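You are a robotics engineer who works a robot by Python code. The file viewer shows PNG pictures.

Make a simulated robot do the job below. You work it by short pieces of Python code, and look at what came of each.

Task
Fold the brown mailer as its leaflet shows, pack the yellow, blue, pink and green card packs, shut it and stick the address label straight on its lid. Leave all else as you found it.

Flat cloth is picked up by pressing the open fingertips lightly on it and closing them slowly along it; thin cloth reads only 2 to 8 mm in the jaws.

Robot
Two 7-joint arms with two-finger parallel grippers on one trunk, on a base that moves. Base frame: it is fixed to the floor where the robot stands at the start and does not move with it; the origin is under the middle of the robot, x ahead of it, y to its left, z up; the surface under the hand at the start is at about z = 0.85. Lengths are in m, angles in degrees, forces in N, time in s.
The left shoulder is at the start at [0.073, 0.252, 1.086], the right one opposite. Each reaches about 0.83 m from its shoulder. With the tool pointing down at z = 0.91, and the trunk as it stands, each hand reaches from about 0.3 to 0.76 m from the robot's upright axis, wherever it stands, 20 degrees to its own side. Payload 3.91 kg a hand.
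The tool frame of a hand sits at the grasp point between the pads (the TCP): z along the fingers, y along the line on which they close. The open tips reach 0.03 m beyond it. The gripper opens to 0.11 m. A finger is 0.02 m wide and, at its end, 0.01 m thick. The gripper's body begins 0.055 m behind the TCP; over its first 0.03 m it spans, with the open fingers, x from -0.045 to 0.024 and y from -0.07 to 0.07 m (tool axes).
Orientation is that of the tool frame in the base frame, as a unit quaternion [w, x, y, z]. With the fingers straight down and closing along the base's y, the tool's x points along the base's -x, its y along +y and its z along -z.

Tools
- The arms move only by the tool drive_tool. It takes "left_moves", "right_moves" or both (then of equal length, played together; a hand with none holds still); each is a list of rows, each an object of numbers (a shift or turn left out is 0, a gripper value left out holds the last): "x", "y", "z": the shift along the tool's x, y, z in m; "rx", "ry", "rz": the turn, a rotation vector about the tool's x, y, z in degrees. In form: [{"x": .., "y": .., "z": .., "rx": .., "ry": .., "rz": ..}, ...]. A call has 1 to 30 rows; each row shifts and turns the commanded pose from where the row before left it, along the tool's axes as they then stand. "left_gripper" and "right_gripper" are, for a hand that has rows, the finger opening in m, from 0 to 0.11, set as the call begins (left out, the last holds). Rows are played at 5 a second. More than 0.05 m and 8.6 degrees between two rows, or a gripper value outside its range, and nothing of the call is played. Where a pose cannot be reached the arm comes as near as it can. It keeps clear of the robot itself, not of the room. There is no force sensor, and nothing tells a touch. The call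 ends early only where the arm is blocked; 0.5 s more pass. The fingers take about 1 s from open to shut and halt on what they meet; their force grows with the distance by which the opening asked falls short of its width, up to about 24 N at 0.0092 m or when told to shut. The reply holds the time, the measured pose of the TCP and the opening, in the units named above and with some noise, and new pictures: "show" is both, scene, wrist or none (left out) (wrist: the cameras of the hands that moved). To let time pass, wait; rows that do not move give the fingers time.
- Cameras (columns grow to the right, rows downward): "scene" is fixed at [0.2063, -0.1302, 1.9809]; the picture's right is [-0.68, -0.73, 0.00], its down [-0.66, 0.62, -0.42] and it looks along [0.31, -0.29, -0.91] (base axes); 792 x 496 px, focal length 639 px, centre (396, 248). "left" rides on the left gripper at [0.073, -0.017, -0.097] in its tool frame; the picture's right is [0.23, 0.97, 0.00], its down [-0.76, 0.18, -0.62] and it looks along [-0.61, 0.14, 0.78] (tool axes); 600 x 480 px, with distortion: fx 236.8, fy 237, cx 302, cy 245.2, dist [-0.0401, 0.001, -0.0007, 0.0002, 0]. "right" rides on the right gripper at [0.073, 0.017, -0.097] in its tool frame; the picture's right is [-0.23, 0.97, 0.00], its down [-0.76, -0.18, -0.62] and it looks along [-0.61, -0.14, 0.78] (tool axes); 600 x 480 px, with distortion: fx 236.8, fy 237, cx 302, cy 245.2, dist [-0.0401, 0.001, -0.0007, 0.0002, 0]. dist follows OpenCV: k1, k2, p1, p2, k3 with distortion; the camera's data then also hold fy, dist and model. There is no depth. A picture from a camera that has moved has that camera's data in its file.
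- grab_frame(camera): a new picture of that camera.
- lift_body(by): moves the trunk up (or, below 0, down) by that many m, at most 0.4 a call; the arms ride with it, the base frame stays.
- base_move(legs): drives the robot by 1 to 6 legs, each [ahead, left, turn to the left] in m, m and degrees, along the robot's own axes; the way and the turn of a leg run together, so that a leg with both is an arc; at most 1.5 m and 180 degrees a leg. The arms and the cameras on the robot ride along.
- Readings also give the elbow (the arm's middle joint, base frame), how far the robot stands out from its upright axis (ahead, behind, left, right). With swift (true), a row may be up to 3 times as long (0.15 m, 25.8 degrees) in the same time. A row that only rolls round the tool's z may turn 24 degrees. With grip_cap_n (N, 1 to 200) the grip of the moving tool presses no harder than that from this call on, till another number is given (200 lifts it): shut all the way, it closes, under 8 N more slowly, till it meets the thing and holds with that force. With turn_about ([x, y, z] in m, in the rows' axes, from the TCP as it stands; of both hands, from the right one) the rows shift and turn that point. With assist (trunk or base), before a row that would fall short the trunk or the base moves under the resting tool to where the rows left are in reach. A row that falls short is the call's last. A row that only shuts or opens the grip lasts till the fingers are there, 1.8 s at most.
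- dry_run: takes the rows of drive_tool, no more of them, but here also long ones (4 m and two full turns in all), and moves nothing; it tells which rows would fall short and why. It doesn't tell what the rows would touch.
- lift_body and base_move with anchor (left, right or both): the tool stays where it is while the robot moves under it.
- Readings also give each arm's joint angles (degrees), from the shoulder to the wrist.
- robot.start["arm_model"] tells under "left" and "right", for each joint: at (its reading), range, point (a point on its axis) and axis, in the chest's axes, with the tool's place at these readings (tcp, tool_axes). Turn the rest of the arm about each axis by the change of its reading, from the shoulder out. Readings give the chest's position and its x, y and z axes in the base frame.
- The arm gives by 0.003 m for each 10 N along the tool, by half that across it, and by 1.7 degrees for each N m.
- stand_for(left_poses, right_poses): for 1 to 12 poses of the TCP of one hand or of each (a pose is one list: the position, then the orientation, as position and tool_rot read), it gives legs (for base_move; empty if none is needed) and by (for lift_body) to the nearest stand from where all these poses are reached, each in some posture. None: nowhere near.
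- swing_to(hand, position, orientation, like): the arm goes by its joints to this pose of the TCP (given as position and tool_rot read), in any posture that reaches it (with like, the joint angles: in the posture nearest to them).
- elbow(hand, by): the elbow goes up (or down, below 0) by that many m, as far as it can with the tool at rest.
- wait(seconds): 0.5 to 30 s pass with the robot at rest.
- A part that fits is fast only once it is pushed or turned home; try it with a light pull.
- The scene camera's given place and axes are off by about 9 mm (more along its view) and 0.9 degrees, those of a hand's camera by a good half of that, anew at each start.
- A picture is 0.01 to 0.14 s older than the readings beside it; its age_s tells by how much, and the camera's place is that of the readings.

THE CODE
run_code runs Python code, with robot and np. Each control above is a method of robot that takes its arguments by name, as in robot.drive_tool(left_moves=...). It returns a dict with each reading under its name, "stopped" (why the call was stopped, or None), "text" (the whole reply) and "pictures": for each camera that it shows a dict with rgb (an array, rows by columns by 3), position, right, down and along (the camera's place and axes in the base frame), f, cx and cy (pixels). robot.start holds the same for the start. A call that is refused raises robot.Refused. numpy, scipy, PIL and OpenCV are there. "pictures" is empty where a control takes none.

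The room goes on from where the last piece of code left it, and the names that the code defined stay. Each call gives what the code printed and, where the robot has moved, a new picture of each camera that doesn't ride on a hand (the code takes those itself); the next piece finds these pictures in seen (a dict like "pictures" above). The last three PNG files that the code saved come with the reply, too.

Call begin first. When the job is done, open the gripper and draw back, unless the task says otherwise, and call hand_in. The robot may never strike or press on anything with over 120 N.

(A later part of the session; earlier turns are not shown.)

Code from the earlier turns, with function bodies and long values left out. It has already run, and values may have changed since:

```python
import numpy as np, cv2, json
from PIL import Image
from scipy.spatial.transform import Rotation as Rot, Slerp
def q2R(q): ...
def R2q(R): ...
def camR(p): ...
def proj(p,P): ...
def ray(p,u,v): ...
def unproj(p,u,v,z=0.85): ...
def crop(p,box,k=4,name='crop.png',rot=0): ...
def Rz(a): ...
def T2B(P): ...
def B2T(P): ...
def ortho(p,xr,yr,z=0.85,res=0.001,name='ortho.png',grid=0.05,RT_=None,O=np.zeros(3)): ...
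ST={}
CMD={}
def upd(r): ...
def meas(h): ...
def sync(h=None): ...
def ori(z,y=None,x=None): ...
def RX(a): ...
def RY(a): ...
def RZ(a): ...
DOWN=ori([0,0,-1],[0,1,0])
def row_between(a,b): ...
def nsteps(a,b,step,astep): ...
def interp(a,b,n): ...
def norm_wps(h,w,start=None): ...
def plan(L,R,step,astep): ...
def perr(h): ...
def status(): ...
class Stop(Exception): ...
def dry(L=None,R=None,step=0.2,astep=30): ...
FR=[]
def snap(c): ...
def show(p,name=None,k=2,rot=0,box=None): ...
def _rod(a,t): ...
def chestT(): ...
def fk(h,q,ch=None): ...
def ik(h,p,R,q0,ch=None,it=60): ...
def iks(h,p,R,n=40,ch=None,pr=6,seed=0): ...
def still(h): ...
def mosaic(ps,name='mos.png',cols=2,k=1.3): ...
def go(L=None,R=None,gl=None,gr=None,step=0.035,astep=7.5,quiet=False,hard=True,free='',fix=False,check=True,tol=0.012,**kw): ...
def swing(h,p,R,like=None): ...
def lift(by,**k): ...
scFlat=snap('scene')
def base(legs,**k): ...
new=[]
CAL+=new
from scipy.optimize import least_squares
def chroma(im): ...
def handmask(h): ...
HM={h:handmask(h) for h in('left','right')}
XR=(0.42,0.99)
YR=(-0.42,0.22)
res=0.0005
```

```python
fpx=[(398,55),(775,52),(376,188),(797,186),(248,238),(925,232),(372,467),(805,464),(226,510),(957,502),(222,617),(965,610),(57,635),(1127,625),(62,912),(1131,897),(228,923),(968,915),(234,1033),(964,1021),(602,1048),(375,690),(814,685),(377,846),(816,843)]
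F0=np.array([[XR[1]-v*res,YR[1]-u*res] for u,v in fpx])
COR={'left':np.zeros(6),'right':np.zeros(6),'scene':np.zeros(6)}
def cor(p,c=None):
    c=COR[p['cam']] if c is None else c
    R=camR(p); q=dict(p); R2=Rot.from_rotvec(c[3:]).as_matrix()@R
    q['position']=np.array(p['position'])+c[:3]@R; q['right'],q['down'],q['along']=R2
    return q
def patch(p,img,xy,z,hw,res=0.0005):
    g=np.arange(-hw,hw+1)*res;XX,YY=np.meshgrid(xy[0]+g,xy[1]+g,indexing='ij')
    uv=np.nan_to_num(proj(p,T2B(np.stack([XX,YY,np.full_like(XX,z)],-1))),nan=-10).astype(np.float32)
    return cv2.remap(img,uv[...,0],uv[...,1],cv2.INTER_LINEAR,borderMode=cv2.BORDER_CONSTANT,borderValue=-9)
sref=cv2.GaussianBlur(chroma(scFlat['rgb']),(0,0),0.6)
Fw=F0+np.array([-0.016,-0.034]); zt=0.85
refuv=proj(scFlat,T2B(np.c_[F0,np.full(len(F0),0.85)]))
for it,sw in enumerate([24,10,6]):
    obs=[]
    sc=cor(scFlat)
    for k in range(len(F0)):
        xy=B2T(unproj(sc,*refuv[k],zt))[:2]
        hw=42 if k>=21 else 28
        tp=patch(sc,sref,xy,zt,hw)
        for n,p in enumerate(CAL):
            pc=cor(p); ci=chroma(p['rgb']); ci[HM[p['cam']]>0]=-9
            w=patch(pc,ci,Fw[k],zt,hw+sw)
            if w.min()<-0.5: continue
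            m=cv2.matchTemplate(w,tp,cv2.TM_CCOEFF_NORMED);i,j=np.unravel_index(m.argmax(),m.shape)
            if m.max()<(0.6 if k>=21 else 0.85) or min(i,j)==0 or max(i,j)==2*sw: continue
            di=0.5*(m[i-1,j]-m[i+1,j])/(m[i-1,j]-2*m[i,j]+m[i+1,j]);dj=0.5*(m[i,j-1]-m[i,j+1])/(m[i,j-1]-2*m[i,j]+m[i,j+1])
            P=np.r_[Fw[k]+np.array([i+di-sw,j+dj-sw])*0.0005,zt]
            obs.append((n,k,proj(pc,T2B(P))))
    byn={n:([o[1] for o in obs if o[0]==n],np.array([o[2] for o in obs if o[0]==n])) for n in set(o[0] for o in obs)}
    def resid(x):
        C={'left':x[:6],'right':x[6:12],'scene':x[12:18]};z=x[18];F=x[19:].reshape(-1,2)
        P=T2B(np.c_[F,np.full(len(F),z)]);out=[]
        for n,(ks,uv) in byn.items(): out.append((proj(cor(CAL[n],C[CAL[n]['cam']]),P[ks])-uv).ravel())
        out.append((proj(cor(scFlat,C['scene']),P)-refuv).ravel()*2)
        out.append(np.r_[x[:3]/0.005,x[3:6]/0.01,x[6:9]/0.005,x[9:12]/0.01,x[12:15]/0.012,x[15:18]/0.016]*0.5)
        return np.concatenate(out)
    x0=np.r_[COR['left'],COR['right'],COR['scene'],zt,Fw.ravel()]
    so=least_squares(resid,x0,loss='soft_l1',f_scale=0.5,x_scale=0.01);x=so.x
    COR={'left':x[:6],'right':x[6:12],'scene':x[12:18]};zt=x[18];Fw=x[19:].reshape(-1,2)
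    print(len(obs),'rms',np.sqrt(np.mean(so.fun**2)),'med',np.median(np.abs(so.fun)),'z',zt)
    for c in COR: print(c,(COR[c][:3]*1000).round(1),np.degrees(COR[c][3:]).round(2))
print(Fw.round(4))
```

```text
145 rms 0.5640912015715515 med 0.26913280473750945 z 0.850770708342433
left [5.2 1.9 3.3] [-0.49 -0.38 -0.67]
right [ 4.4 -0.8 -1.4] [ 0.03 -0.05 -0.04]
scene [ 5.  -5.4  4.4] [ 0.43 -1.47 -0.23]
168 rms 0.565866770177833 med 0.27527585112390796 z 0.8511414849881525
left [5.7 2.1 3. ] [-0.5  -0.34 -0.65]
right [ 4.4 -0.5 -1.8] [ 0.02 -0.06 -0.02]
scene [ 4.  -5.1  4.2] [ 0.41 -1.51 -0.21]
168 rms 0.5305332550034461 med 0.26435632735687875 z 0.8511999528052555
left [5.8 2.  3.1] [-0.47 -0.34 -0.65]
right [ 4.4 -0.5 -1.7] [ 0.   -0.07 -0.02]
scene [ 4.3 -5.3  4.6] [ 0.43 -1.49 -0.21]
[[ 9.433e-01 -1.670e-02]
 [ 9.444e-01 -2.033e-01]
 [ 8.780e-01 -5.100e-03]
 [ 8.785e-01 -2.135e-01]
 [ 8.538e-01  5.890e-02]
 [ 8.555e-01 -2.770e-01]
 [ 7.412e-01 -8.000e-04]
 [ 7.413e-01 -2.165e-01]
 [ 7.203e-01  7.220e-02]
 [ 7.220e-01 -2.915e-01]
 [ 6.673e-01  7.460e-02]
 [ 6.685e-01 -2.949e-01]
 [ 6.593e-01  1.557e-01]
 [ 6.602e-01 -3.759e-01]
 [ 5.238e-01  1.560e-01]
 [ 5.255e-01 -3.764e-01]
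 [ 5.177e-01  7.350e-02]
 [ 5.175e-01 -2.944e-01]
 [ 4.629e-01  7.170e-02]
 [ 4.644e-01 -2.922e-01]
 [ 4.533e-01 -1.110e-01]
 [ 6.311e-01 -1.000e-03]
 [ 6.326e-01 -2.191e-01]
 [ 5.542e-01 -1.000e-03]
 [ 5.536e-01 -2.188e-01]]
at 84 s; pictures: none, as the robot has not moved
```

```python
HE={}
_snap0=snap
def snap(c):
    p=_snap0(c); q=cor(p); FR[-1]=q; return q
def composite(ps,xr,yr,z,res):
    X=np.arange(xr[1],xr[0],-res);Y=np.arange(yr[1],yr[0],-res);XX,YY=np.meshgrid(X,Y,indexing='ij')
    P=T2B(np.stack([XX,YY,np.full_like(XX,z)],-1));acc=0;W=0
    for p in ps:
        uv=np.nan_to_num(proj(p,P),nan=-10).astype(np.float32)
        im=cv2.remap(p['rgb'],uv[...,0],uv[...,1],cv2.INTER_CUBIC).astype(np.float32)
        ok=cv2.remap((1-HM[p['cam']]).astype(np.float32),uv[...,0],uv[...,1],cv2.INTER_LINEAR)>0.99
        d=P-p['position'];dist=np.linalg.norm(d,axis=-1);w=ok*(np.abs(d[...,2])/dist)**4/dist**4
        im*=150/np.median(im[...,0][ok])
        acc=acc+im*w[...,None];W=W+w
    return np.clip(acc/(W[...,None]+1e-9),0,255).astype(np.uint8)
CC=[cor(p) for p in CAL]
comp=composite(CC,(0.43,0.97),(-0.39,0.17),zt,0.0004)
Image.fromarray(comp).save('comp.png')
```

```text
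at 84 s; pictures: comp.png
```

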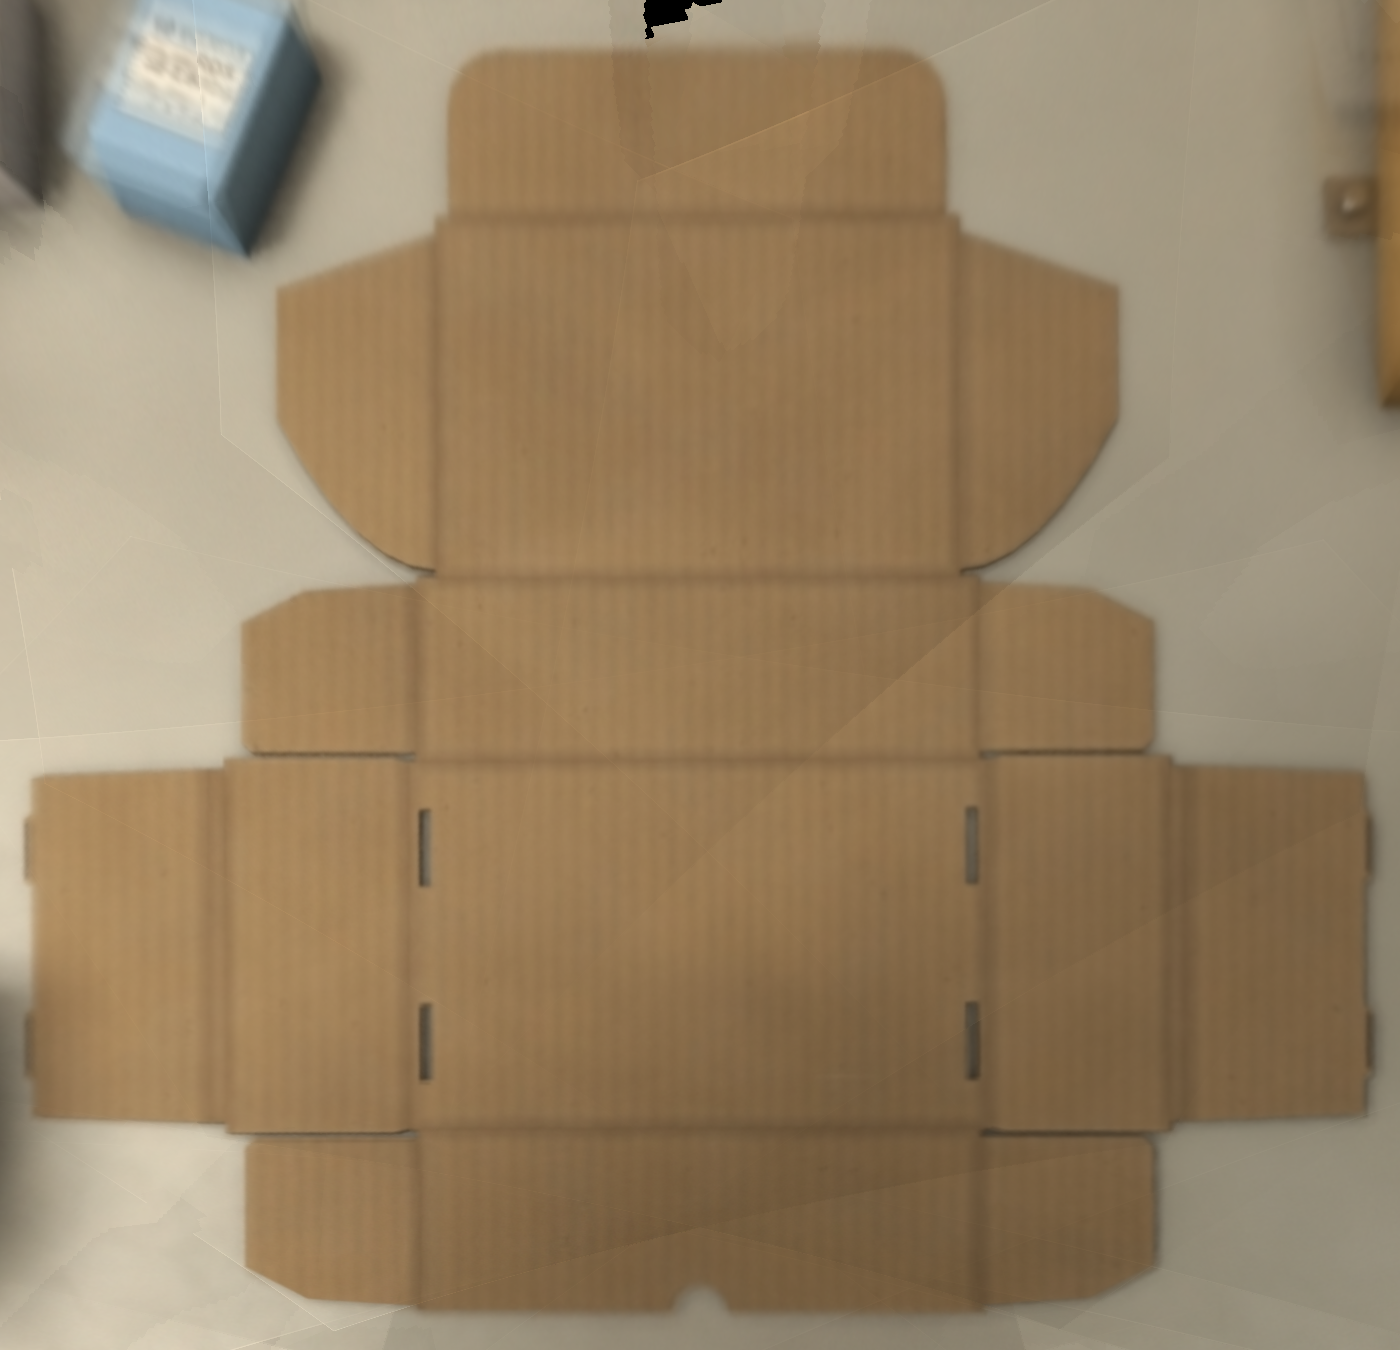

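```python
Rv=ori([0,-1,-0.8],x=[-1,0,0])
print(dry(L=([0.58,0.0,1.02],Rv),R=([0.6,-0.15,0.96],RZ(-90)@DOWN)))
go(L=([0.58,0.0,1.02],Rv),R=([0.58,-0.13,0.96],RZ(-90)@DOWN),gr=0.04,free='lr')
p=still('left');show(p,k=2.5)
```

```text
every row is in reach
left pos [ 0.5749 -0.0035  1.0214] err mm [-5.1 -3.5  1.4] deg [-0.4  0.2 -0.3] w 0.1102 q [76.3, 44.3, -79.0, 92.6, -62.8, 52.5, -149.5] elb [0.35 0.35 1.17]
right pos [ 0.5798 -0.1296  0.9604] err mm [-0.2  0.4  0.4] deg [ 0.1  0.1 -0.1] w 0.0401 q [82.5, 10.8, -85.8, 76.7, -104.9, 87.6, -24.1] elb [ 0.43 -0.4   1.17]
at 87 s; pictures: scene, left.png
```

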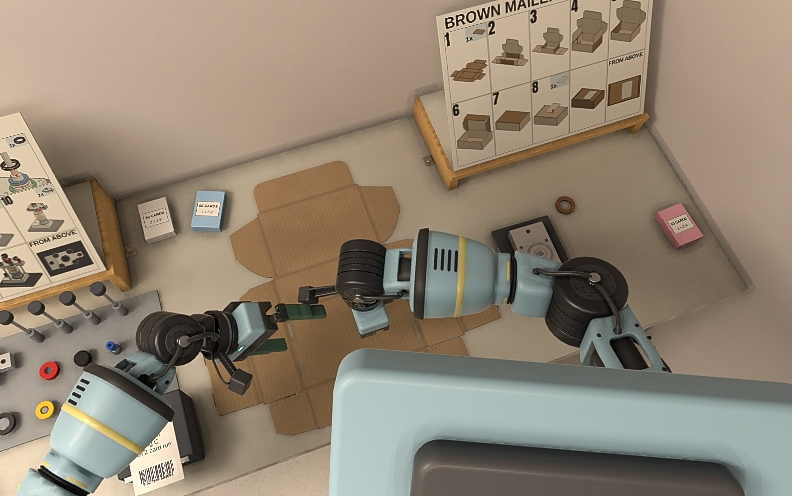

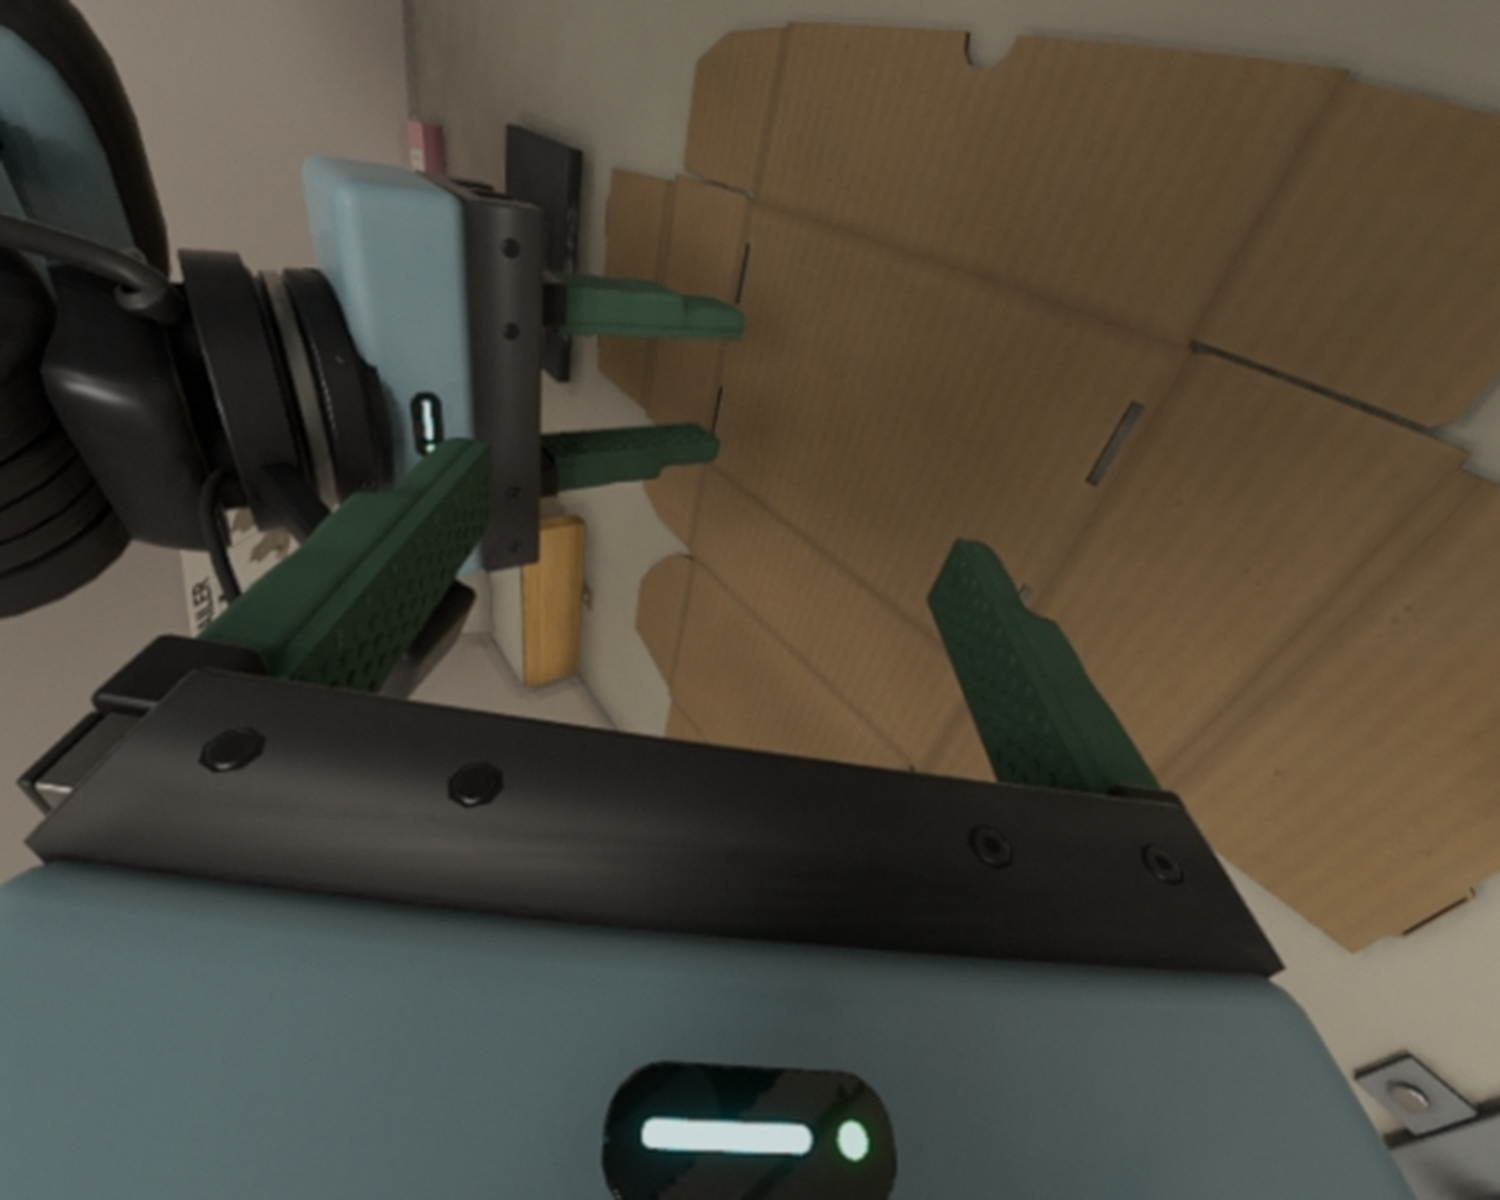

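```python
MP=dict(x=0.592,y=-0.1095,z=0.8505,yaw=0.1,roll=0.,pitch=0.)
HD=0.0736;HW=0.1166;HE_=0.1126;HL=0.1046
ANG=dict(F=0,B=0,FL=0,FR=0,BL=0,BR=0,L=0,L1=0,L2=0,R=0,R1=0,R2=0,lid=0,DL=0,DR=0,T=0)
def _h(pt,ax,a):
    R=_rod(np.array(ax,float),np.radians(a));M=np.eye(4);M[:3,:3]=R;pt=np.array(pt,float);M[:3,3]=pt-R@pt;return M
def Mframe(mp=None):
    mp=mp or MP;M=np.eye(4);M[:3,:3]=RZ(mp['yaw'])@RY(mp['pitch'])@RX(mp['roll']);M[:3,3]=[mp['x'],mp['y'],mp['z']];return M
def M2T(p,mp=None): M=Mframe(mp);return np.asarray(p,float)@M[:3,:3].T+M[:3,3]
def T2M(p,mp=None): M=Mframe(mp);return (np.asarray(p,float)-M[:3,3])@M[:3,:3]
XL=HD+0.074;XT=XL+0.1436;Y1=HW+0.0716;Y2=Y1+0.008;Y3=Y2+0.070
POLY={'base':[(-HD,-HW),(HD,-HW),(HD,HW),(-HD,HW)],
 'F':[(-HD,HE_),(-HD-0.073,HE_),(-HD-0.073,0.012),(-HD-0.062,0),(-HD-0.073,-0.012),(-HD-0.073,-HE_),(-HD,-HE_)],
 'B':[(HD,HE_),(XL,HE_),(XL,-HE_),(HD,-HE_)],
 'lid':[(XL,HL),(XT,HL),(XT,-HL),(XL,-HL)],
 'T':[(XT,0.0996),(XT+0.05,0.0996),(XT+0.062,0.094),(XT+0.0676,0.08),(XT+0.0676,-0.08),(XT+0.062,-0.094),(XT+0.05,-0.0996),(XT,-0.0996)]}
for s_,n in((1,'L'),(-1,'R')):
    f=lambda P:[(x,s_*y) for x,y in P]
    POLY['F'+n]=f([(-HD-0.003,HE_),(-HD-0.003,HE_+0.07),(-HD-0.055,HE_+0.07),(-HD-0.068,HE_+0.046),(-HD-0.070,HE_)])
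    POLY['B'+n]=f([(HD+0.003,HE_),(HD+0.003,HE_+0.07),(HD+0.055,HE_+0.07),(HD+0.068,HE_+0.046),(HD+0.070,HE_)])
    POLY[n]=f([(-0.0748,HW),(-0.0748,Y1),(0.0748,Y1),(0.0748,HW)])
    POLY[n+'1']=f([(-0.071,Y1),(-0.071,Y2),(0.071,Y2),(0.071,Y1)])
    POLY[n+'2']=f([(-0.071,Y2),(-0.0685,Y3),(0.0685,Y3),(0.071,Y2)])
    POLY['D'+n]=f([(XL+0.002,HL),(XL+0.008,HL+0.02),(XL+0.022,HL+0.037),(XL+0.064,HL+0.064),(XL+0.115,HL+0.064),(XL+0.137,HL)])
def frames(a=None,mp=None):
    a={**ANG,**(a or {})};B=Mframe(mp);T={'base':B}
    T['F']=B@_h([-HD,0,0],[0,1,0],a['F']);T['B']=B@_h([HD,0,0],[0,-1,0],a['B'])
    T['lid']=T['B']@_h([XL,0,0],[0,-1,0],a['lid']);T['T']=T['lid']@_h([XT,0,0],[0,-1,0],a['T'])
    for s_,n in((1,'L'),(-1,'R')):
        ax=[s_,0,0]
        T['F'+n]=T['F']@_h([0,s_*HE_,0],ax,a['F'+n]);T['B'+n]=T['B']@_h([0,s_*HE_,0],ax,a['B'+n])
        T[n]=B@_h([0,s_*HW,0],ax,a[n]);T[n+'1']=T[n]@_h([0,s_*Y1,0],ax,a[n+'1']);T[n+'2']=T[n+'1']@_h([0,s_*Y2,0],ax,a[n+'2'])
        T['D'+n]=T['lid']@_h([0,s_*HL,0],ax,a['D'+n])
    return T
def panels(a=None,mp=None):
    T=frames(a,mp);return {k:(np.c_[np.array(POLY[k]),np.zeros(len(POLY[k])),np.ones(len(POLY[k]))]@T[k].T)[:,:3] for k in POLY}
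def ppt(k,x,y,z=0,a=None,mp=None): return (frames(a,mp)[k]@np.array([x,y,z,1.]))[:3]
def overlay(p,a=None,mp=None,k=2,only=None,name=None,rot=0,box=None,pts=(),draw=True):
    im=cv2.resize(p['rgb'],None,fx=k,fy=k,interpolation=cv2.INTER_CUBIC)
    if p['cam']!='scene': im=np.clip(255*(im/255.)**0.8*1.1,0,255).astype(np.uint8)
    for n,P in panels(a,mp).items():
        if not draw or (only and n not in only): continue
        Q=np.vstack([np.linspace(P[i],P[(i+1)%len(P)],8) for i in range(len(P))])
        uv=(proj(p,T2B(Q))+0.5)*k-0.5
        for u,v in zip(uv[:-1],uv[1:]):
            if np.isfinite(u).all() and np.isfinite(v).all() and max(abs(u).max(),abs(v).max())<1e4:
                cv2.line(im,tuple(int(t*8) for t in u),tuple(int(t*8) for t in v),(0,255,255),1,cv2.LINE_AA,3)
    for P in pts:
        u=(proj(p,T2B(P))+0.5)*k-0.5
        if np.isfinite(u).all(): cv2.circle(im,(int(u[0]),int(u[1])),3,(255,0,0),-1)
    if box: im=im[int(box[1]*k):int(box[3]*k),int(box[0]*k):int(box[2]*k)]
    elif p['cam']!='scene': im=im[:int(340*k)]
    if rot: im=np.ascontiguousarray(np.rot90(im,rot//90))
    Image.fromarray(im).save(name or p['cam']+'.png'); return im
def tip(h):
    p,R=meas(h);return p+R[:,2]*0.03
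def at(tp,R): return (np.array(tp,float)-R[:,2]*0.03,R)
overlay(p)
go(L=([0.5,0.15,1.1],DOWN),R=([0.5,-0.35,1.1],DOWN),free='lr')
o=iks('right',[0.5,-0.35,1.1],RZ(90)@DOWN,pr=8)
```

```text
left pos [0.5006 0.1535 1.0974] err mm [ 0.6  3.5 -2.6] deg [-0.2 -0.2  0.3] w 0.1102 q [103.1, 56.3, -91.0, 114.6, -86.1, 91.6, -121.6] elb [0.31 0.4  1.27]
right pos [ 0.4979 -0.351   1.1009] err mm [-2.1 -1.   0.9] deg [-0.3 -0.2  0.1] w 0.0401 q [94.1, 51.8, -79.3, 115.5, -89.1, 98.1, -116.4] elb [ 0.34 -0.61  1.25]
margin 21 [ 125.   48. -118.  115.  -77.   77.  151.] elbow [ 0.33 -0.6   1.35]
margin 14 [ 136.   43. -133.  115.  -70.   66.  147.] elbow [ 0.32 -0.58  1.4 ]
margin 11 [-45. 136.  49. 115. 109. -68. -32.] elbow [ 0.32 -0.58  1.39]
margin 11 [-45. 136.  49. 115. 109. -68. -32.] elbow [ 0.32 -0.58  1.4 ]
margin 8 [-41. 139.  43. 115. -67.  64. 146.] elbow [ 0.32 -0.57  1.42]
margin 1 [ 145.   35. -146.  115.  -61.   57.  142.] elbow [ 0.32 -0.54  1.45]
margin 1 [  74.   46.  -53.  115.   82. -114.  -28.] elbow [ 0.34 -0.59  1.17]
margin 1 [ 73.  45. -53. 115. -98. 114. 152.] elbow [ 0.34 -0.59  1.17]
at 91 s; pictures: scene, left.png
```

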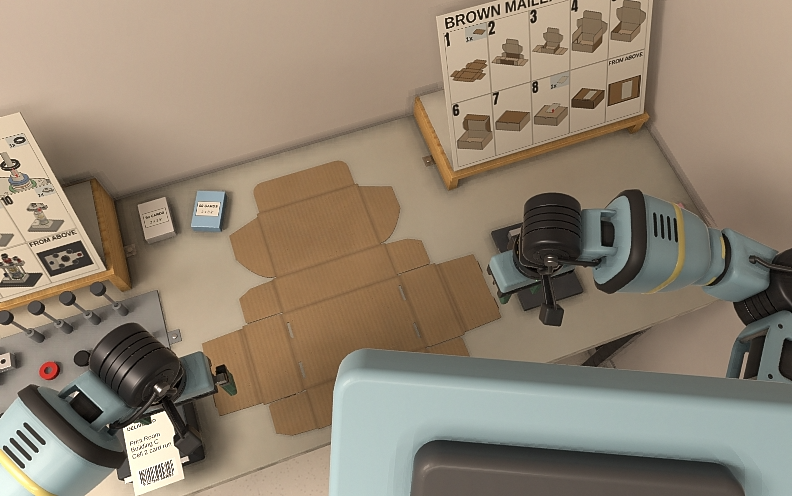

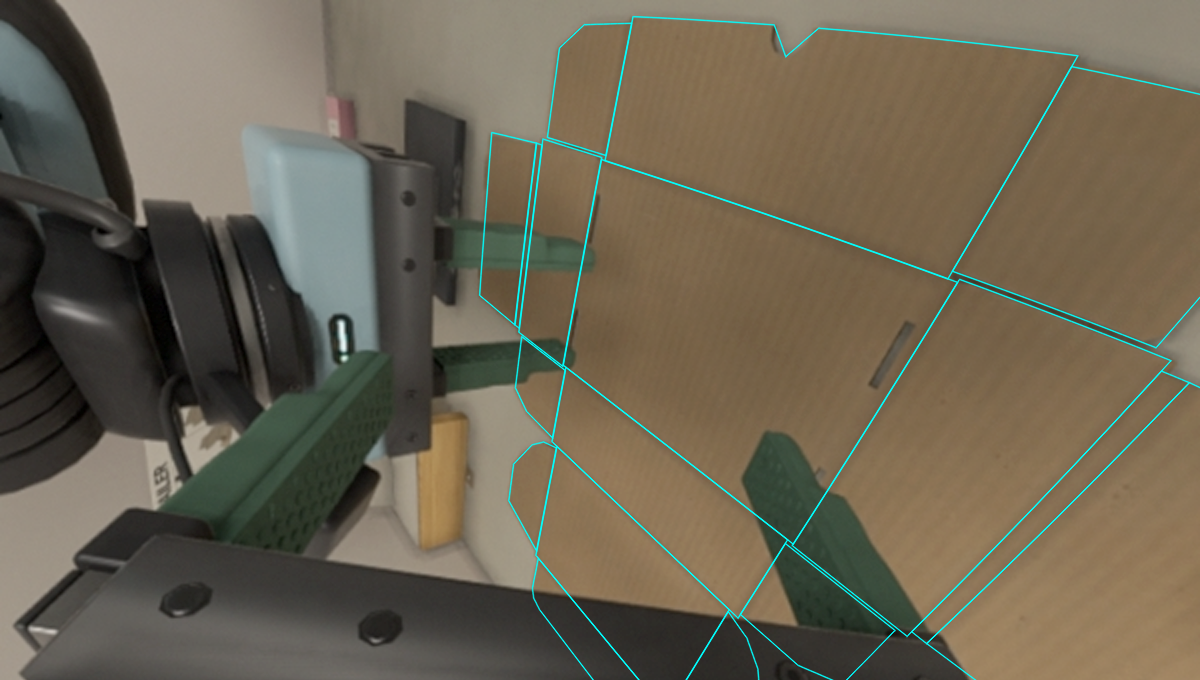

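```python
swing('right',[0.47,-0.35,1.08],RZ(90)@DOWN,like=[110,48,-100,115,97,-88,-25])
def mv(h,w,**k): return go(**{('L' if h=='left' else 'R'):w},**k)
def grip(h,w,**k): return go(**{('gl' if h=='left' else 'gr'):w},quiet=True,check=False,**k)
def probe(h,d,maxd,defl=0.002,st=0.001,pr=True):
    """step along d until the tool lags its command by defl"""
    d=np.array(d,float);d/=np.linalg.norm(d);e0=perr(h)[0]@d;s_=0
    while s_<maxd-1e-9:
        mv(h,(CMD[h][0]+d*st,None),quiet=True,check=False);s_+=st
        e=perr(h)[0]@d-e0
        if pr: print('  s %.4f lag %.2f tip'%(s_,-e*1000),tip(h).round(4))
        if -e>defl: return True
    return False
RLh=RX(-25)@RZ(180)@DOWN
print(RLh.round(2))
go(L=[([0.56,0.05,1.02],RZ(90)@DOWN),at([0.635,-0.06,0.90],RLh)],gl=0.0,free='l',fix=True)
go(L=at([0.635,-0.06,0.858],RLh),free='l',fix=True)
probe('left',[0,0,-1],0.014,0.0025)
overlay(snap('left'))
```

```text
None
left pos [0.5008 0.1536 1.0976] err mm [0. 0. 0.] deg [0. 0. 0.] w 0.1102 q [104.4, 56.3, -92.5, 114.6, -85.6, 90.9, -121.7] elb [0.31 0.4  1.28]
right pos [ 0.4704 -0.3498  1.0802] err mm [0. 0. 0.] deg [0. 0. 0.] w 0.0401 q [106.8, 54.7, -98.1, 121.8, 93.9, -86.8, -23.5] elb [ 0.32 -0.62  1.29]
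[[ 1.   -0.    0.  ]
 [-0.   -0.91 -0.42]
 [ 0.    0.42 -0.91]]
left pos [ 0.6342 -0.0461  0.9285] err mm [-0.8  1.2  1.3] deg [-0.2  0.1  0.1] w 0.0001 q [80.7, 22.1, -88.6, 68.9, -84.1, 62.0, 41.4] elb [0.41 0.24 1.16]
right pos [ 0.4705 -0.3499  1.0802] err mm [ 0.1 -0.1  0. ] deg [0. 0. 0.] w 0.0401 q [106.8, 54.7, -98.1, 121.8, 93.9, -86.7, -23.6] elb [ 0.32 -0.62  1.29]
left pos [ 0.6349 -0.0457  0.886 ] err mm [-0.1  1.6  0.8] deg [ 0.1 -0.3  0.1] w 0.0001 q [77.0, 20.1, -89.4, 64.3, -85.5, 58.6, 38.1] elb [0.4  0.23 1.14]
right pos [ 0.4705 -0.35    1.0801] err mm [ 0.2 -0.1 -0.1] deg [0. 0. 0.] w 0.0401 q [106.8, 54.7, -98.1, 121.8, 93.9, -86.7, -23.6] elb [ 0.32 -0.62  1.29]
  s 0.0010 lag -0.90 tip [ 0.6357 -0.058   0.8569]
  s 0.0020 lag -0.80 tip [ 0.6346 -0.0606  0.856 ]
  s 0.0030 lag -0.30 tip [ 0.6349 -0.0607  0.8555]
  s 0.0040 lag 2.00 tip [ 0.6358 -0.0589  0.8568]
  s 0.0050 lag 2.80 tip [ 0.6359 -0.0589  0.8566]
at 107 s; pictures: scene, left.png
```

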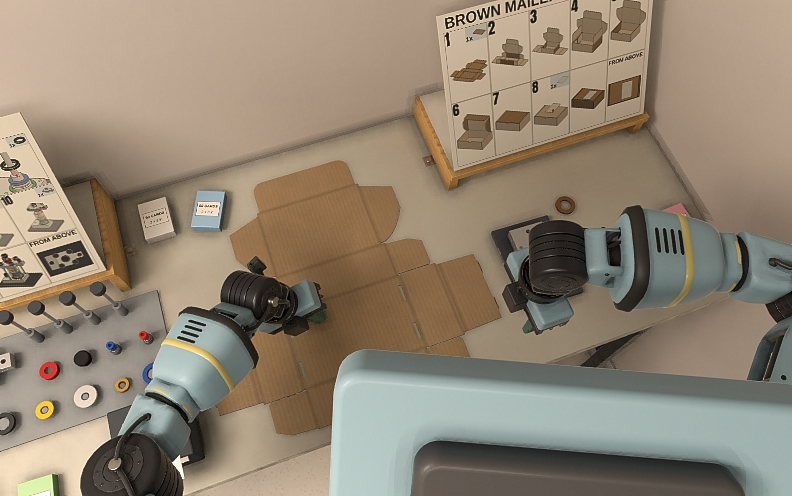

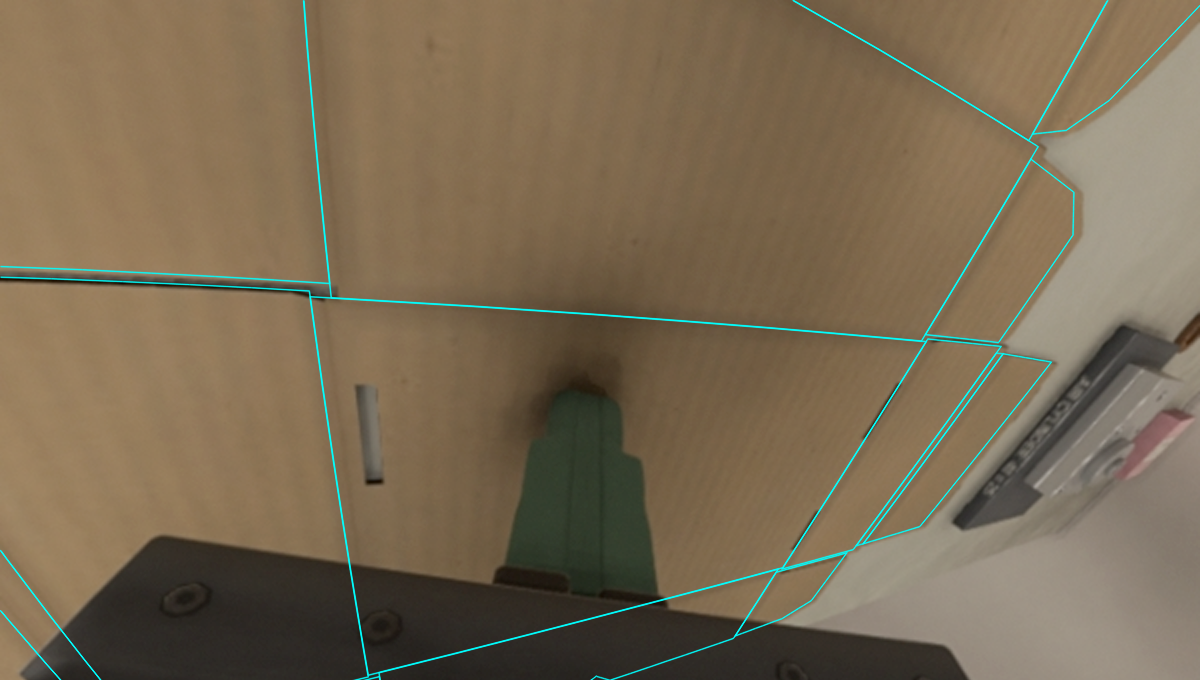

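```python
probe('left',[0,0,-1],0.005,0.004); status()
for i in range(3):
    upd(robot.wait(seconds=0.5)); print(tip('left').round(4),ST['left_joint angles'],ST['chest position'])
```

```text
s 0.0010 lag 0.90 tip [ 0.6358 -0.0588  0.8565]
  s 0.0020 lag 2.10 tip [ 0.636  -0.06    0.8567]
  s 0.0030 lag 3.00 tip [ 0.6359 -0.0601  0.8566]
  s 0.0040 lag 3.90 tip [ 0.6359 -0.0601  0.8565]
  s 0.0050 lag 4.90 tip [ 0.6358 -0.0601  0.8565]
left pos [ 0.6356 -0.0474  0.8837] err mm [ 0.6 -0.   8.5] deg [-0.  -0.5 -0. ] w 0.0001 q [76.6, 19.7, -89.2, 63.2, -85.2, 58.4, 37.0] elb [0.41 0.22 1.14]
right pos [ 0.4684 -0.3504  1.0806] err mm [-1.9 -0.5  0.4] deg [0. 0. 0.] w 0.0401 q [106.8, 54.7, -98.1, 121.8, 93.9, -86.7, -23.6] elb [ 0.32 -0.62  1.29]
[ 0.6359 -0.06    0.8565] [76.6, 19.7, -89.2, 63.2, -85.2, 58.4, 37.0] [0.0306, -0.1387, 1.2601]
[ 0.6359 -0.06    0.8565] [76.6, 19.7, -89.2, 63.2, -85.2, 58.4, 37.0] [0.0306, -0.1387, 1.2601]
[ 0.6359 -0.06    0.8565] [76.6, 19.7, -89.2, 63.2, -85.2, 58.4, 37.0] [0.0306, -0.1387, 1.2601]
at 110 s; pictures: scene
```

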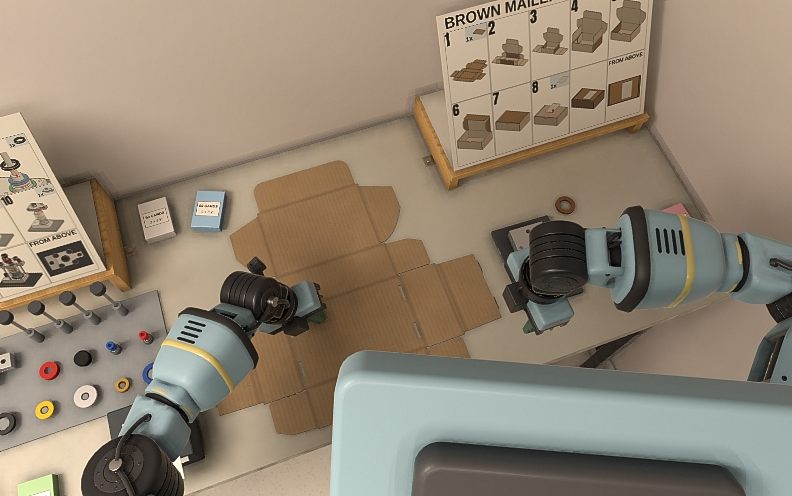

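```python
go(L=(CMD['left'][0]+[0,0,0.002],None),quiet=True,check=False)
RRp=RY(-4)@RZ(90)@DOWN
print(RRp.round(2))
def padpose(P,R,w,side):
    """pose that puts the lower inner edge of the finger on tool side*y at P with opening w"""
    return (np.array(P,float)-R[:,2]*0.03-side*R[:,1]*w/2,R)
def padpt(h,side):
    p,R=meas(h);return p+R[:,2]*0.03+side*R[:,1]*ST[h+'_width']/2
go(R=padpose([0.437,-0.15,0.90],RRp,0.08,1),gr=0.08,free='r',fix=True)
go(R=padpose([0.437,-0.15,0.856],RRp,0.08,1),free='r',fix=True)
print(padpt('right',1),padpt('right',-1))
probe('right',[0,0,-1],0.01,0.003)
print(padpt('right',1),padpt('right',-1))
overlay(snap('right'),pts=[padpt('right',1),padpt('right',-1)])
```

```text
[[-0.   -1.    0.07]
 [-1.    0.    0.  ]
 [-0.   -0.07 -1.  ]]
left pos [ 0.6357 -0.0475  0.8839] err mm [ 0.7 -0.1  6.7] deg [ 0.1 -0.5 -0. ] w 0.0001 q [76.8, 19.8, -89.3, 63.5, -85.4, 58.4, 37.4] elb [0.41 0.22 1.14]
right pos [ 0.476  -0.1505  0.9335] err mm [ 1.2 -0.5  0.8] deg [-0.3  0.2  0.1] w 0.0802 q [89.7, 18.9, -103.8, 105.0, 73.8, -76.5, -0.5] elb [ 0.43 -0.44  1.2 ]
left pos [ 0.6357 -0.0474  0.884 ] err mm [ 0.7 -0.1  6.8] deg [ 0.1 -0.5 -0. ] w 0.0001 q [76.6, 19.6, -89.3, 63.3, -85.3, 58.4, 37.2] elb [0.41 0.22 1.14]
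right pos [ 0.4752 -0.1499  0.8887] err mm [ 0.4  0.1 -0. ] deg [0.  0.  0.1] w 0.0802 q [85.7, 17.8, -107.1, 101.3, 69.5, -72.0, -0.8] elb [ 0.42 -0.44  1.18]
[ 0.43731442 -0.14990194  0.8559939 ] [ 0.51732164 -0.14979567  0.86155027]
  s 0.0010 lag 0.50 tip [ 0.4767 -0.1498  0.8583]
  s 0.0020 lag 0.30 tip [ 0.4772 -0.1485  0.8571]
  s 0.0030 lag 1.50 tip [ 0.477  -0.1486  0.8573]
  s 0.0040 lag 0.90 tip [ 0.4772 -0.1488  0.8557]
  s 0.0050 lag -0.20 tip [ 0.4761 -0.1494  0.8536]
  s 0.0060 lag 1.50 tip [ 0.4767 -0.1471  0.8543]
  s 0.0070 lag 2.40 tip [ 0.4765 -0.1471  0.8542]
  s 0.0080 lag 3.30 tip [ 0.4764 -0.1471  0.8541]
[ 0.43678035 -0.14724188  0.85133939] [ 0.51609177 -0.14692423  0.85680271]
at 119 s; pictures: scene, right.png
```

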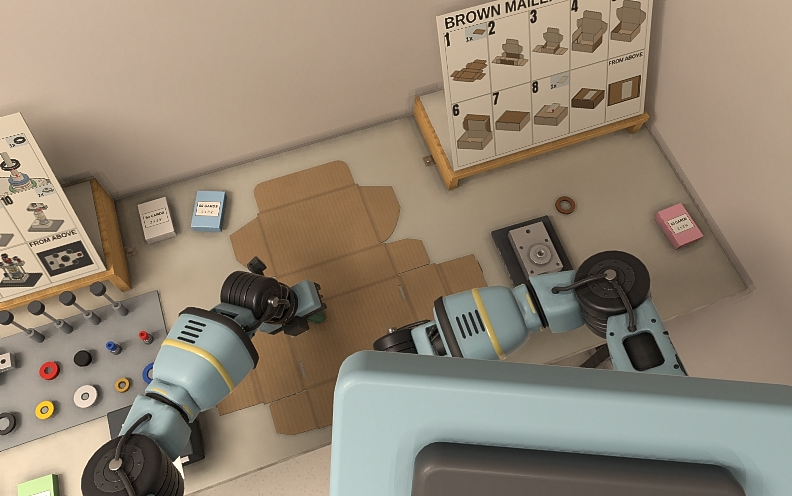

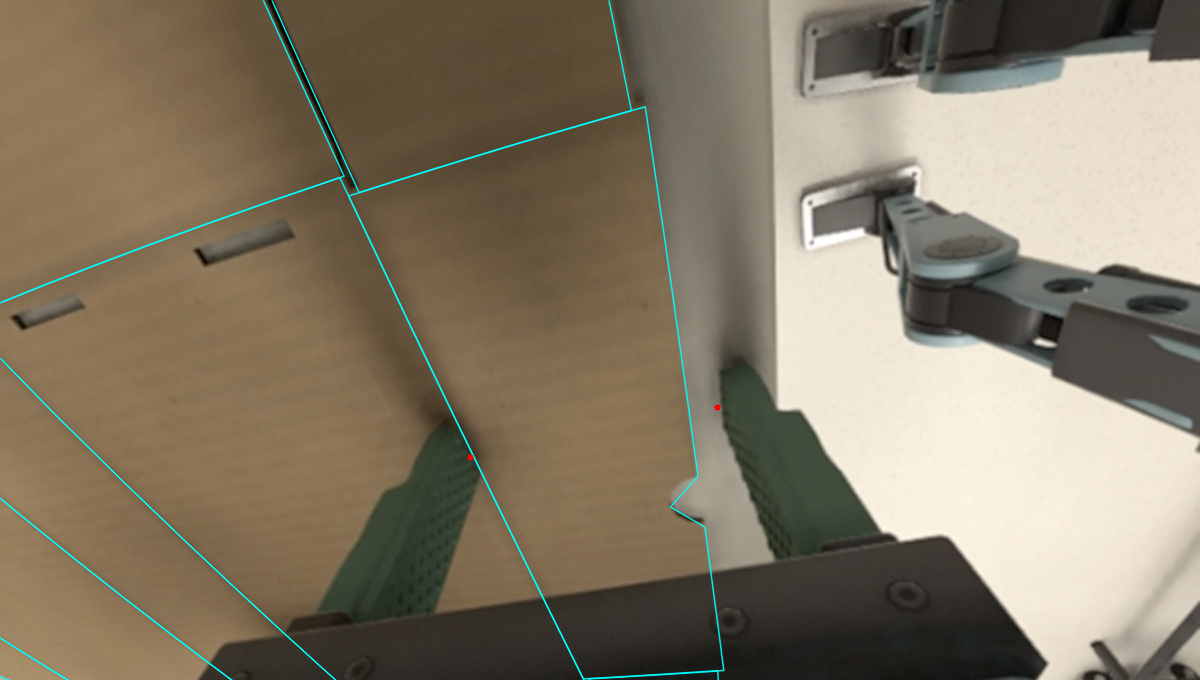

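```python
go(R=(CMD['right'][0]+[0,0,0.002],None),quiet=True,check=False)
print(padpt('right',1),perr('right')[0])
go(gr=0.05,grip_cap_n=4,check=False)
upd(robot.wait(seconds=1.0))
print(padpt('right',1),padpt('right',-1),ST['right_width'])
overlay(snap('right'),pts=[padpt('right',1),padpt('right',-1)]);overlay(snap('left'));
```

```text
[ 0.43642718 -0.14709429  0.85144219] [-0.00069912  0.00292272  0.00128282]
left pos [ 0.6361 -0.0454  0.883 ] err mm [1.1 1.9 5.8] deg [ 0.1 -0.8  0.1] w 0.0001 q [76.6, 19.7, -89.3, 63.2, -85.4, 58.2, 37.3] elb [0.41 0.22 1.14]
right pos [ 0.4717 -0.1476  0.883 ] err mm [-3.1  2.4  0.3] deg [ 0.1 -0.2  0.1] w 0.0516 q [84.9, 17.5, -107.4, 101.0, 68.7, -71.8, -0.6] elb [ 0.42 -0.44  1.18]
[ 0.44852878 -0.14768128  0.85056018] [ 0.49862633 -0.14783581  0.85376201] 0.0502
at 123 s; pictures: scene, right.png, left.png
```

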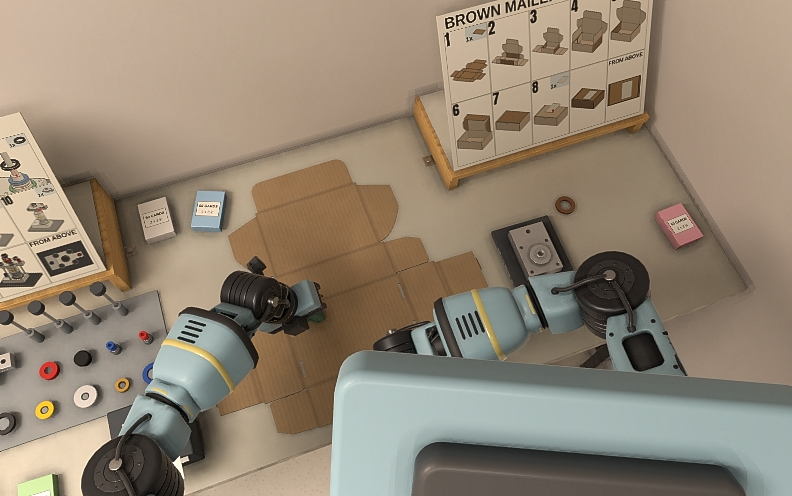

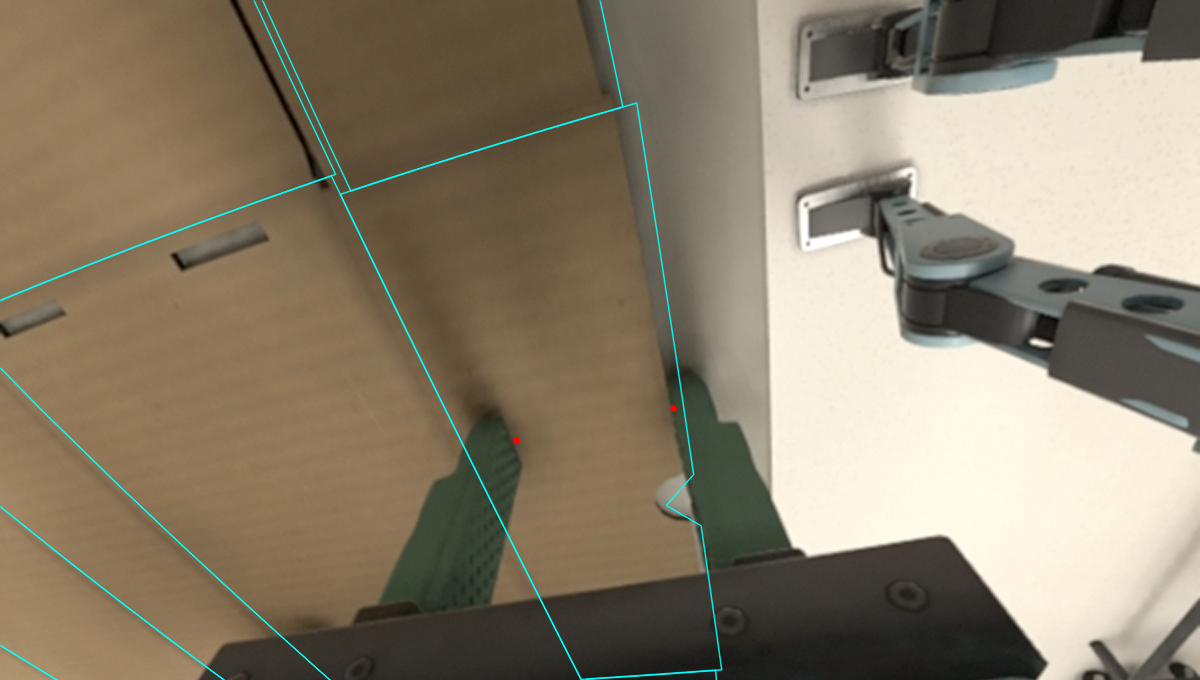

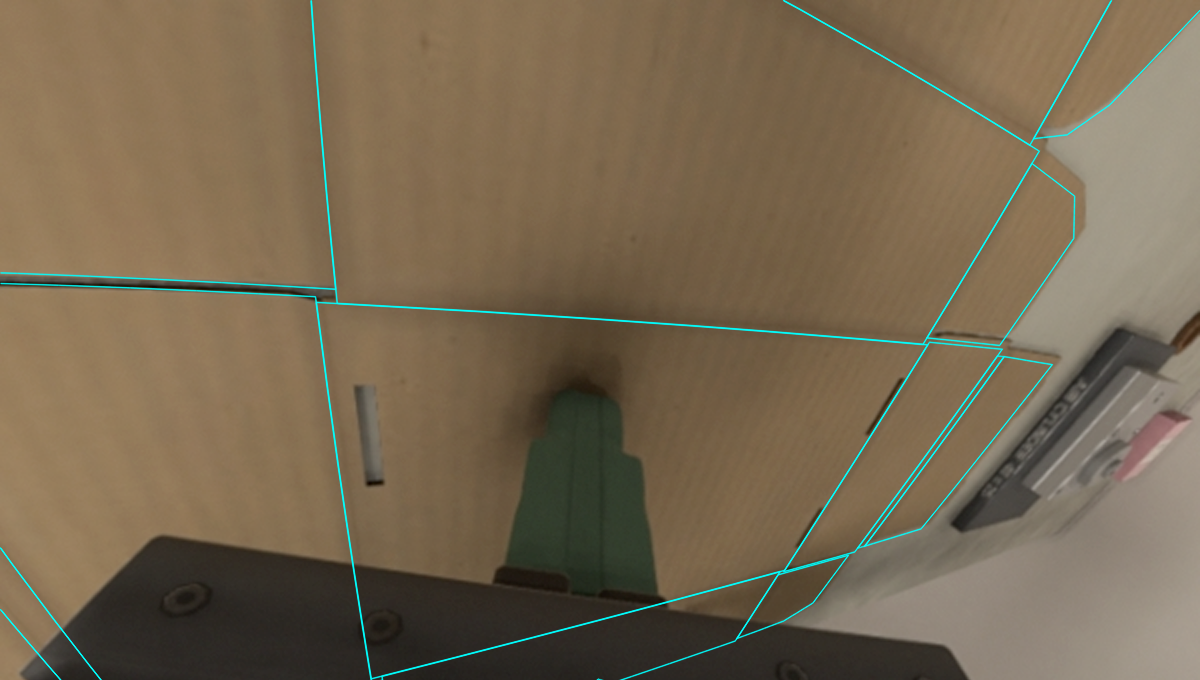

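```python
SLOT=[[(sx*0.0235,sy*0.1069),(sx*0.0545,sy*0.1069),(sx*0.0545,sy*0.1119),(sx*0.0235,sy*0.1119)] for sx in(1,-1) for sy in(1,-1)]
HINGE={'F':[6],'B':[3,1],'lid':[0,1,2,3],'T':[7],'base':[0,1,2,3]}
for n in 'LR':
    HINGE.update({'F'+n:[4],'B'+n:[4],n:[1,3],n+'1':[1,3],n+'2':[3],'D'+n:[5]})
HINGE['F']=[0,5,6];HINGE['B']=[0,1,2,3]
def edge_samples(only=None,ds=0.006,creases=False):
    S=[]
    for k,P in POLY.items():
        if only and k not in only: continue
        P=np.array(P)
        for i in range(len(P)):
            if i in HINGE[k] and not creases: continue
            a,b=P[i],P[(i+1)%len(P)];L=np.linalg.norm(b-a)
            if L<0.02: continue
            for t in np.arange(0.004,L-0.003,ds): S.append((k,a+(b-a)*t/L,(b-a)/L))
    return S
def setpar(names,x):
    a=dict(ANG);mp=dict(MP)
    for n,v in zip(names,x): (mp if n in mp else a)[n]=float(v)
    return a,mp
def getpar(names): return np.array([MP[n] if n in MP else ANG[n] for n in names],float)
def occluded(Pw,o,a,mp,own):
    T=frames(a,mp);occ=np.zeros(len(Pw),bool)
    from matplotlib.path import Path
    for k in POLY:
        Ti=np.linalg.inv(T[k]);p=Pw@Ti[:3,:3].T+Ti[:3,3];c=Ti[:3,:3]@o+Ti[:3,3]
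        t=c[2]/(c[2]-p[:,2]+1e-12);q=c+(p-c)*t[:,None]
        m=(t>0)&((1-t)*np.linalg.norm(p-c,axis=1)>0.006)&(own!=k)
        cnt=(np.array(POLY[k])*1000).astype(np.float32)
        for i in np.where(m&~occ)[0]:
            if cv2.pointPolygonTest(cnt,(float(q[i,0]*1000),float(q[i,1]*1000)),False)>0: occ[i]=True
    return occ
def occluded(Pw,o,a,mp,own):
    T=frames(a,mp);occ=np.zeros(len(Pw),bool)
    for k in POLY:
        Ti=np.linalg.inv(T[k]);p=Pw@Ti[:3,:3].T+Ti[:3,3];c=Ti[:3,:3]@o+Ti[:3,3]
        t=c[2]/(c[2]-p[:,2]+1e-12);q=c+(p-c)*t[:,None]
        m=(t>0)&((1-t)*np.linalg.norm(p-c,axis=1)>0.006)&(own!=k)
        cnt=(np.array(POLY[k])*1000).astype(np.float32)
        for i in np.where(m&~occ)[0]:
            if cv2.pointPolygonTest(cnt,(float(q[i,0]*1000),float(q[i,1]*1000)),False)>0: occ[i]=True
    return occ
def fitedges(pics,names=('x','y','yaw'),only=None,search=(10,6,3),apply=True,creases=False,lum=0.3):
    S=edge_samples(only,creases=creases);own=np.array([s_[0] for s_ in S]);L=np.array([[*s_[1],0,1] for s_ in S]);D=np.array([[*s_[2],0,0] for s_ in S])
    def W(x):
        a,mp=setpar(names,x);T=frames(a,mp);TT=np.array([T[k] for k in own]);return np.einsum('nij,nj->ni',TT,L)[:,:3],np.einsum('nij,nj->ni',TT,D)[:,:3]
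    x=getpar(names);sc=np.array([0.001 if n in'xyz' else 0.5 for n in names])
    for sw in search:
        P,Dv=W(x);obs=[]
        for p in pics:
            uv=proj(p,T2B(P));t=proj(p,T2B(P+Dv*0.001))-uv;t/=np.linalg.norm(t,axis=1)[:,None];nn=np.c_[-t[:,1],t[:,0]]
            H,Wd=p['rgb'].shape[:2]
            ok=np.isfinite(uv).all(1)&(uv[:,0]>sw)&(uv[:,0]<Wd-sw)&(uv[:,1]>sw)&(uv[:,1]<(H-sw if p['cam']=='scene' else 290))
            ok&=~occluded(P,B2T(p['position']),*setpar(names,x),own)
            idx=np.where(ok)[0]
            if not len(idx): continue
            g=np.arange(-sw-1,sw+1.01,0.5);U=(uv[idx,None]+nn[idx,None]*g[None,:,None]).astype(np.float32)
            im=cv2.GaussianBlur(p['rgb'],(0,0),0.7);ch=chroma(im);c=cv2.remap(ch,U[...,0],U[...,1],cv2.INTER_LINEAR)
            l=cv2.remap(np.log(im.astype(np.float32).sum(-1)+20),U[...,0],U[...,1],cv2.INTER_LINEAR)
            gr=np.abs(c[:,4:]-c[:,:-4])+lum*np.abs(l[:,4:]-l[:,:-4]);j=gr.argmax(1)
            rg=cv2.remap((im[...,0].astype(np.float32)-im[...,1]),U[...,0],U[...,1],cv2.INTER_LINEAR)
            good=(gr.max(1)>0.03)&(c.max(1)>0.15)&(rg.min(1)>-2)
            obs.append((p,idx[good],uv[idx[good]]+nn[idx[good]]*g[2:-2][j[good],None],nn[idx[good]]))
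        x0=x.copy()
        def f(x):
            P,_=W(x);return np.concatenate([((proj(p,T2B(P[i]))-u)*n).sum(1) for p,i,u,n in obs]+[(x-x0)/sc*0.05])
        so=least_squares(lambda x:np.nan_to_num(f(x)),x,loss='cauchy',f_scale=max(0.7,sw/4),x_scale=sc);x=so.x
    print('fit',dict(zip(names,x.round(4).tolist())),'n',len(so.fun),'med %.2f'%np.median(np.abs(so.fun)))
    if apply:
        a,mp=setpar(names,x);ANG.update(a);MP.update(mp)
    return x
MP['z']=0.8513
go(gr=0.08,quiet=True,check=False)
go(R=[(CMD['right'][0]+[0,0,0.02],None),padpose([0.437,-0.075,0.87],RRp,0.08,1)],quiet=True)
ps=[snap('scene'),snap('right'),snap('left')]
fitedges(ps); overlay(ps[1]); overlay(ps[0]);status()
```

```text
fit {'x': 0.5945, 'y': -0.1115, 'yaw': 1.023} n 416 med 0.50
left pos [ 0.6364 -0.0455  0.8829] err mm [1.4 1.8 5.7] deg [-0.  -0.7  0.2] w 0.0001 q [76.6, 19.6, -89.3, 63.2, -85.4, 58.2, 37.2] elb [0.41 0.22 1.14]
right pos [ 0.4762 -0.0721  0.9027] err mm [ 1.4  2.9 -0. ] deg [ 0.2 -0.3 -0.2] w 0.0801 q [85.3, 5.6, -104.2, 91.9, 72.1, -75.2, 1.0] elb [ 0.43 -0.37  1.18]
at 125 s; pictures: scene, right.png, scene.png
```

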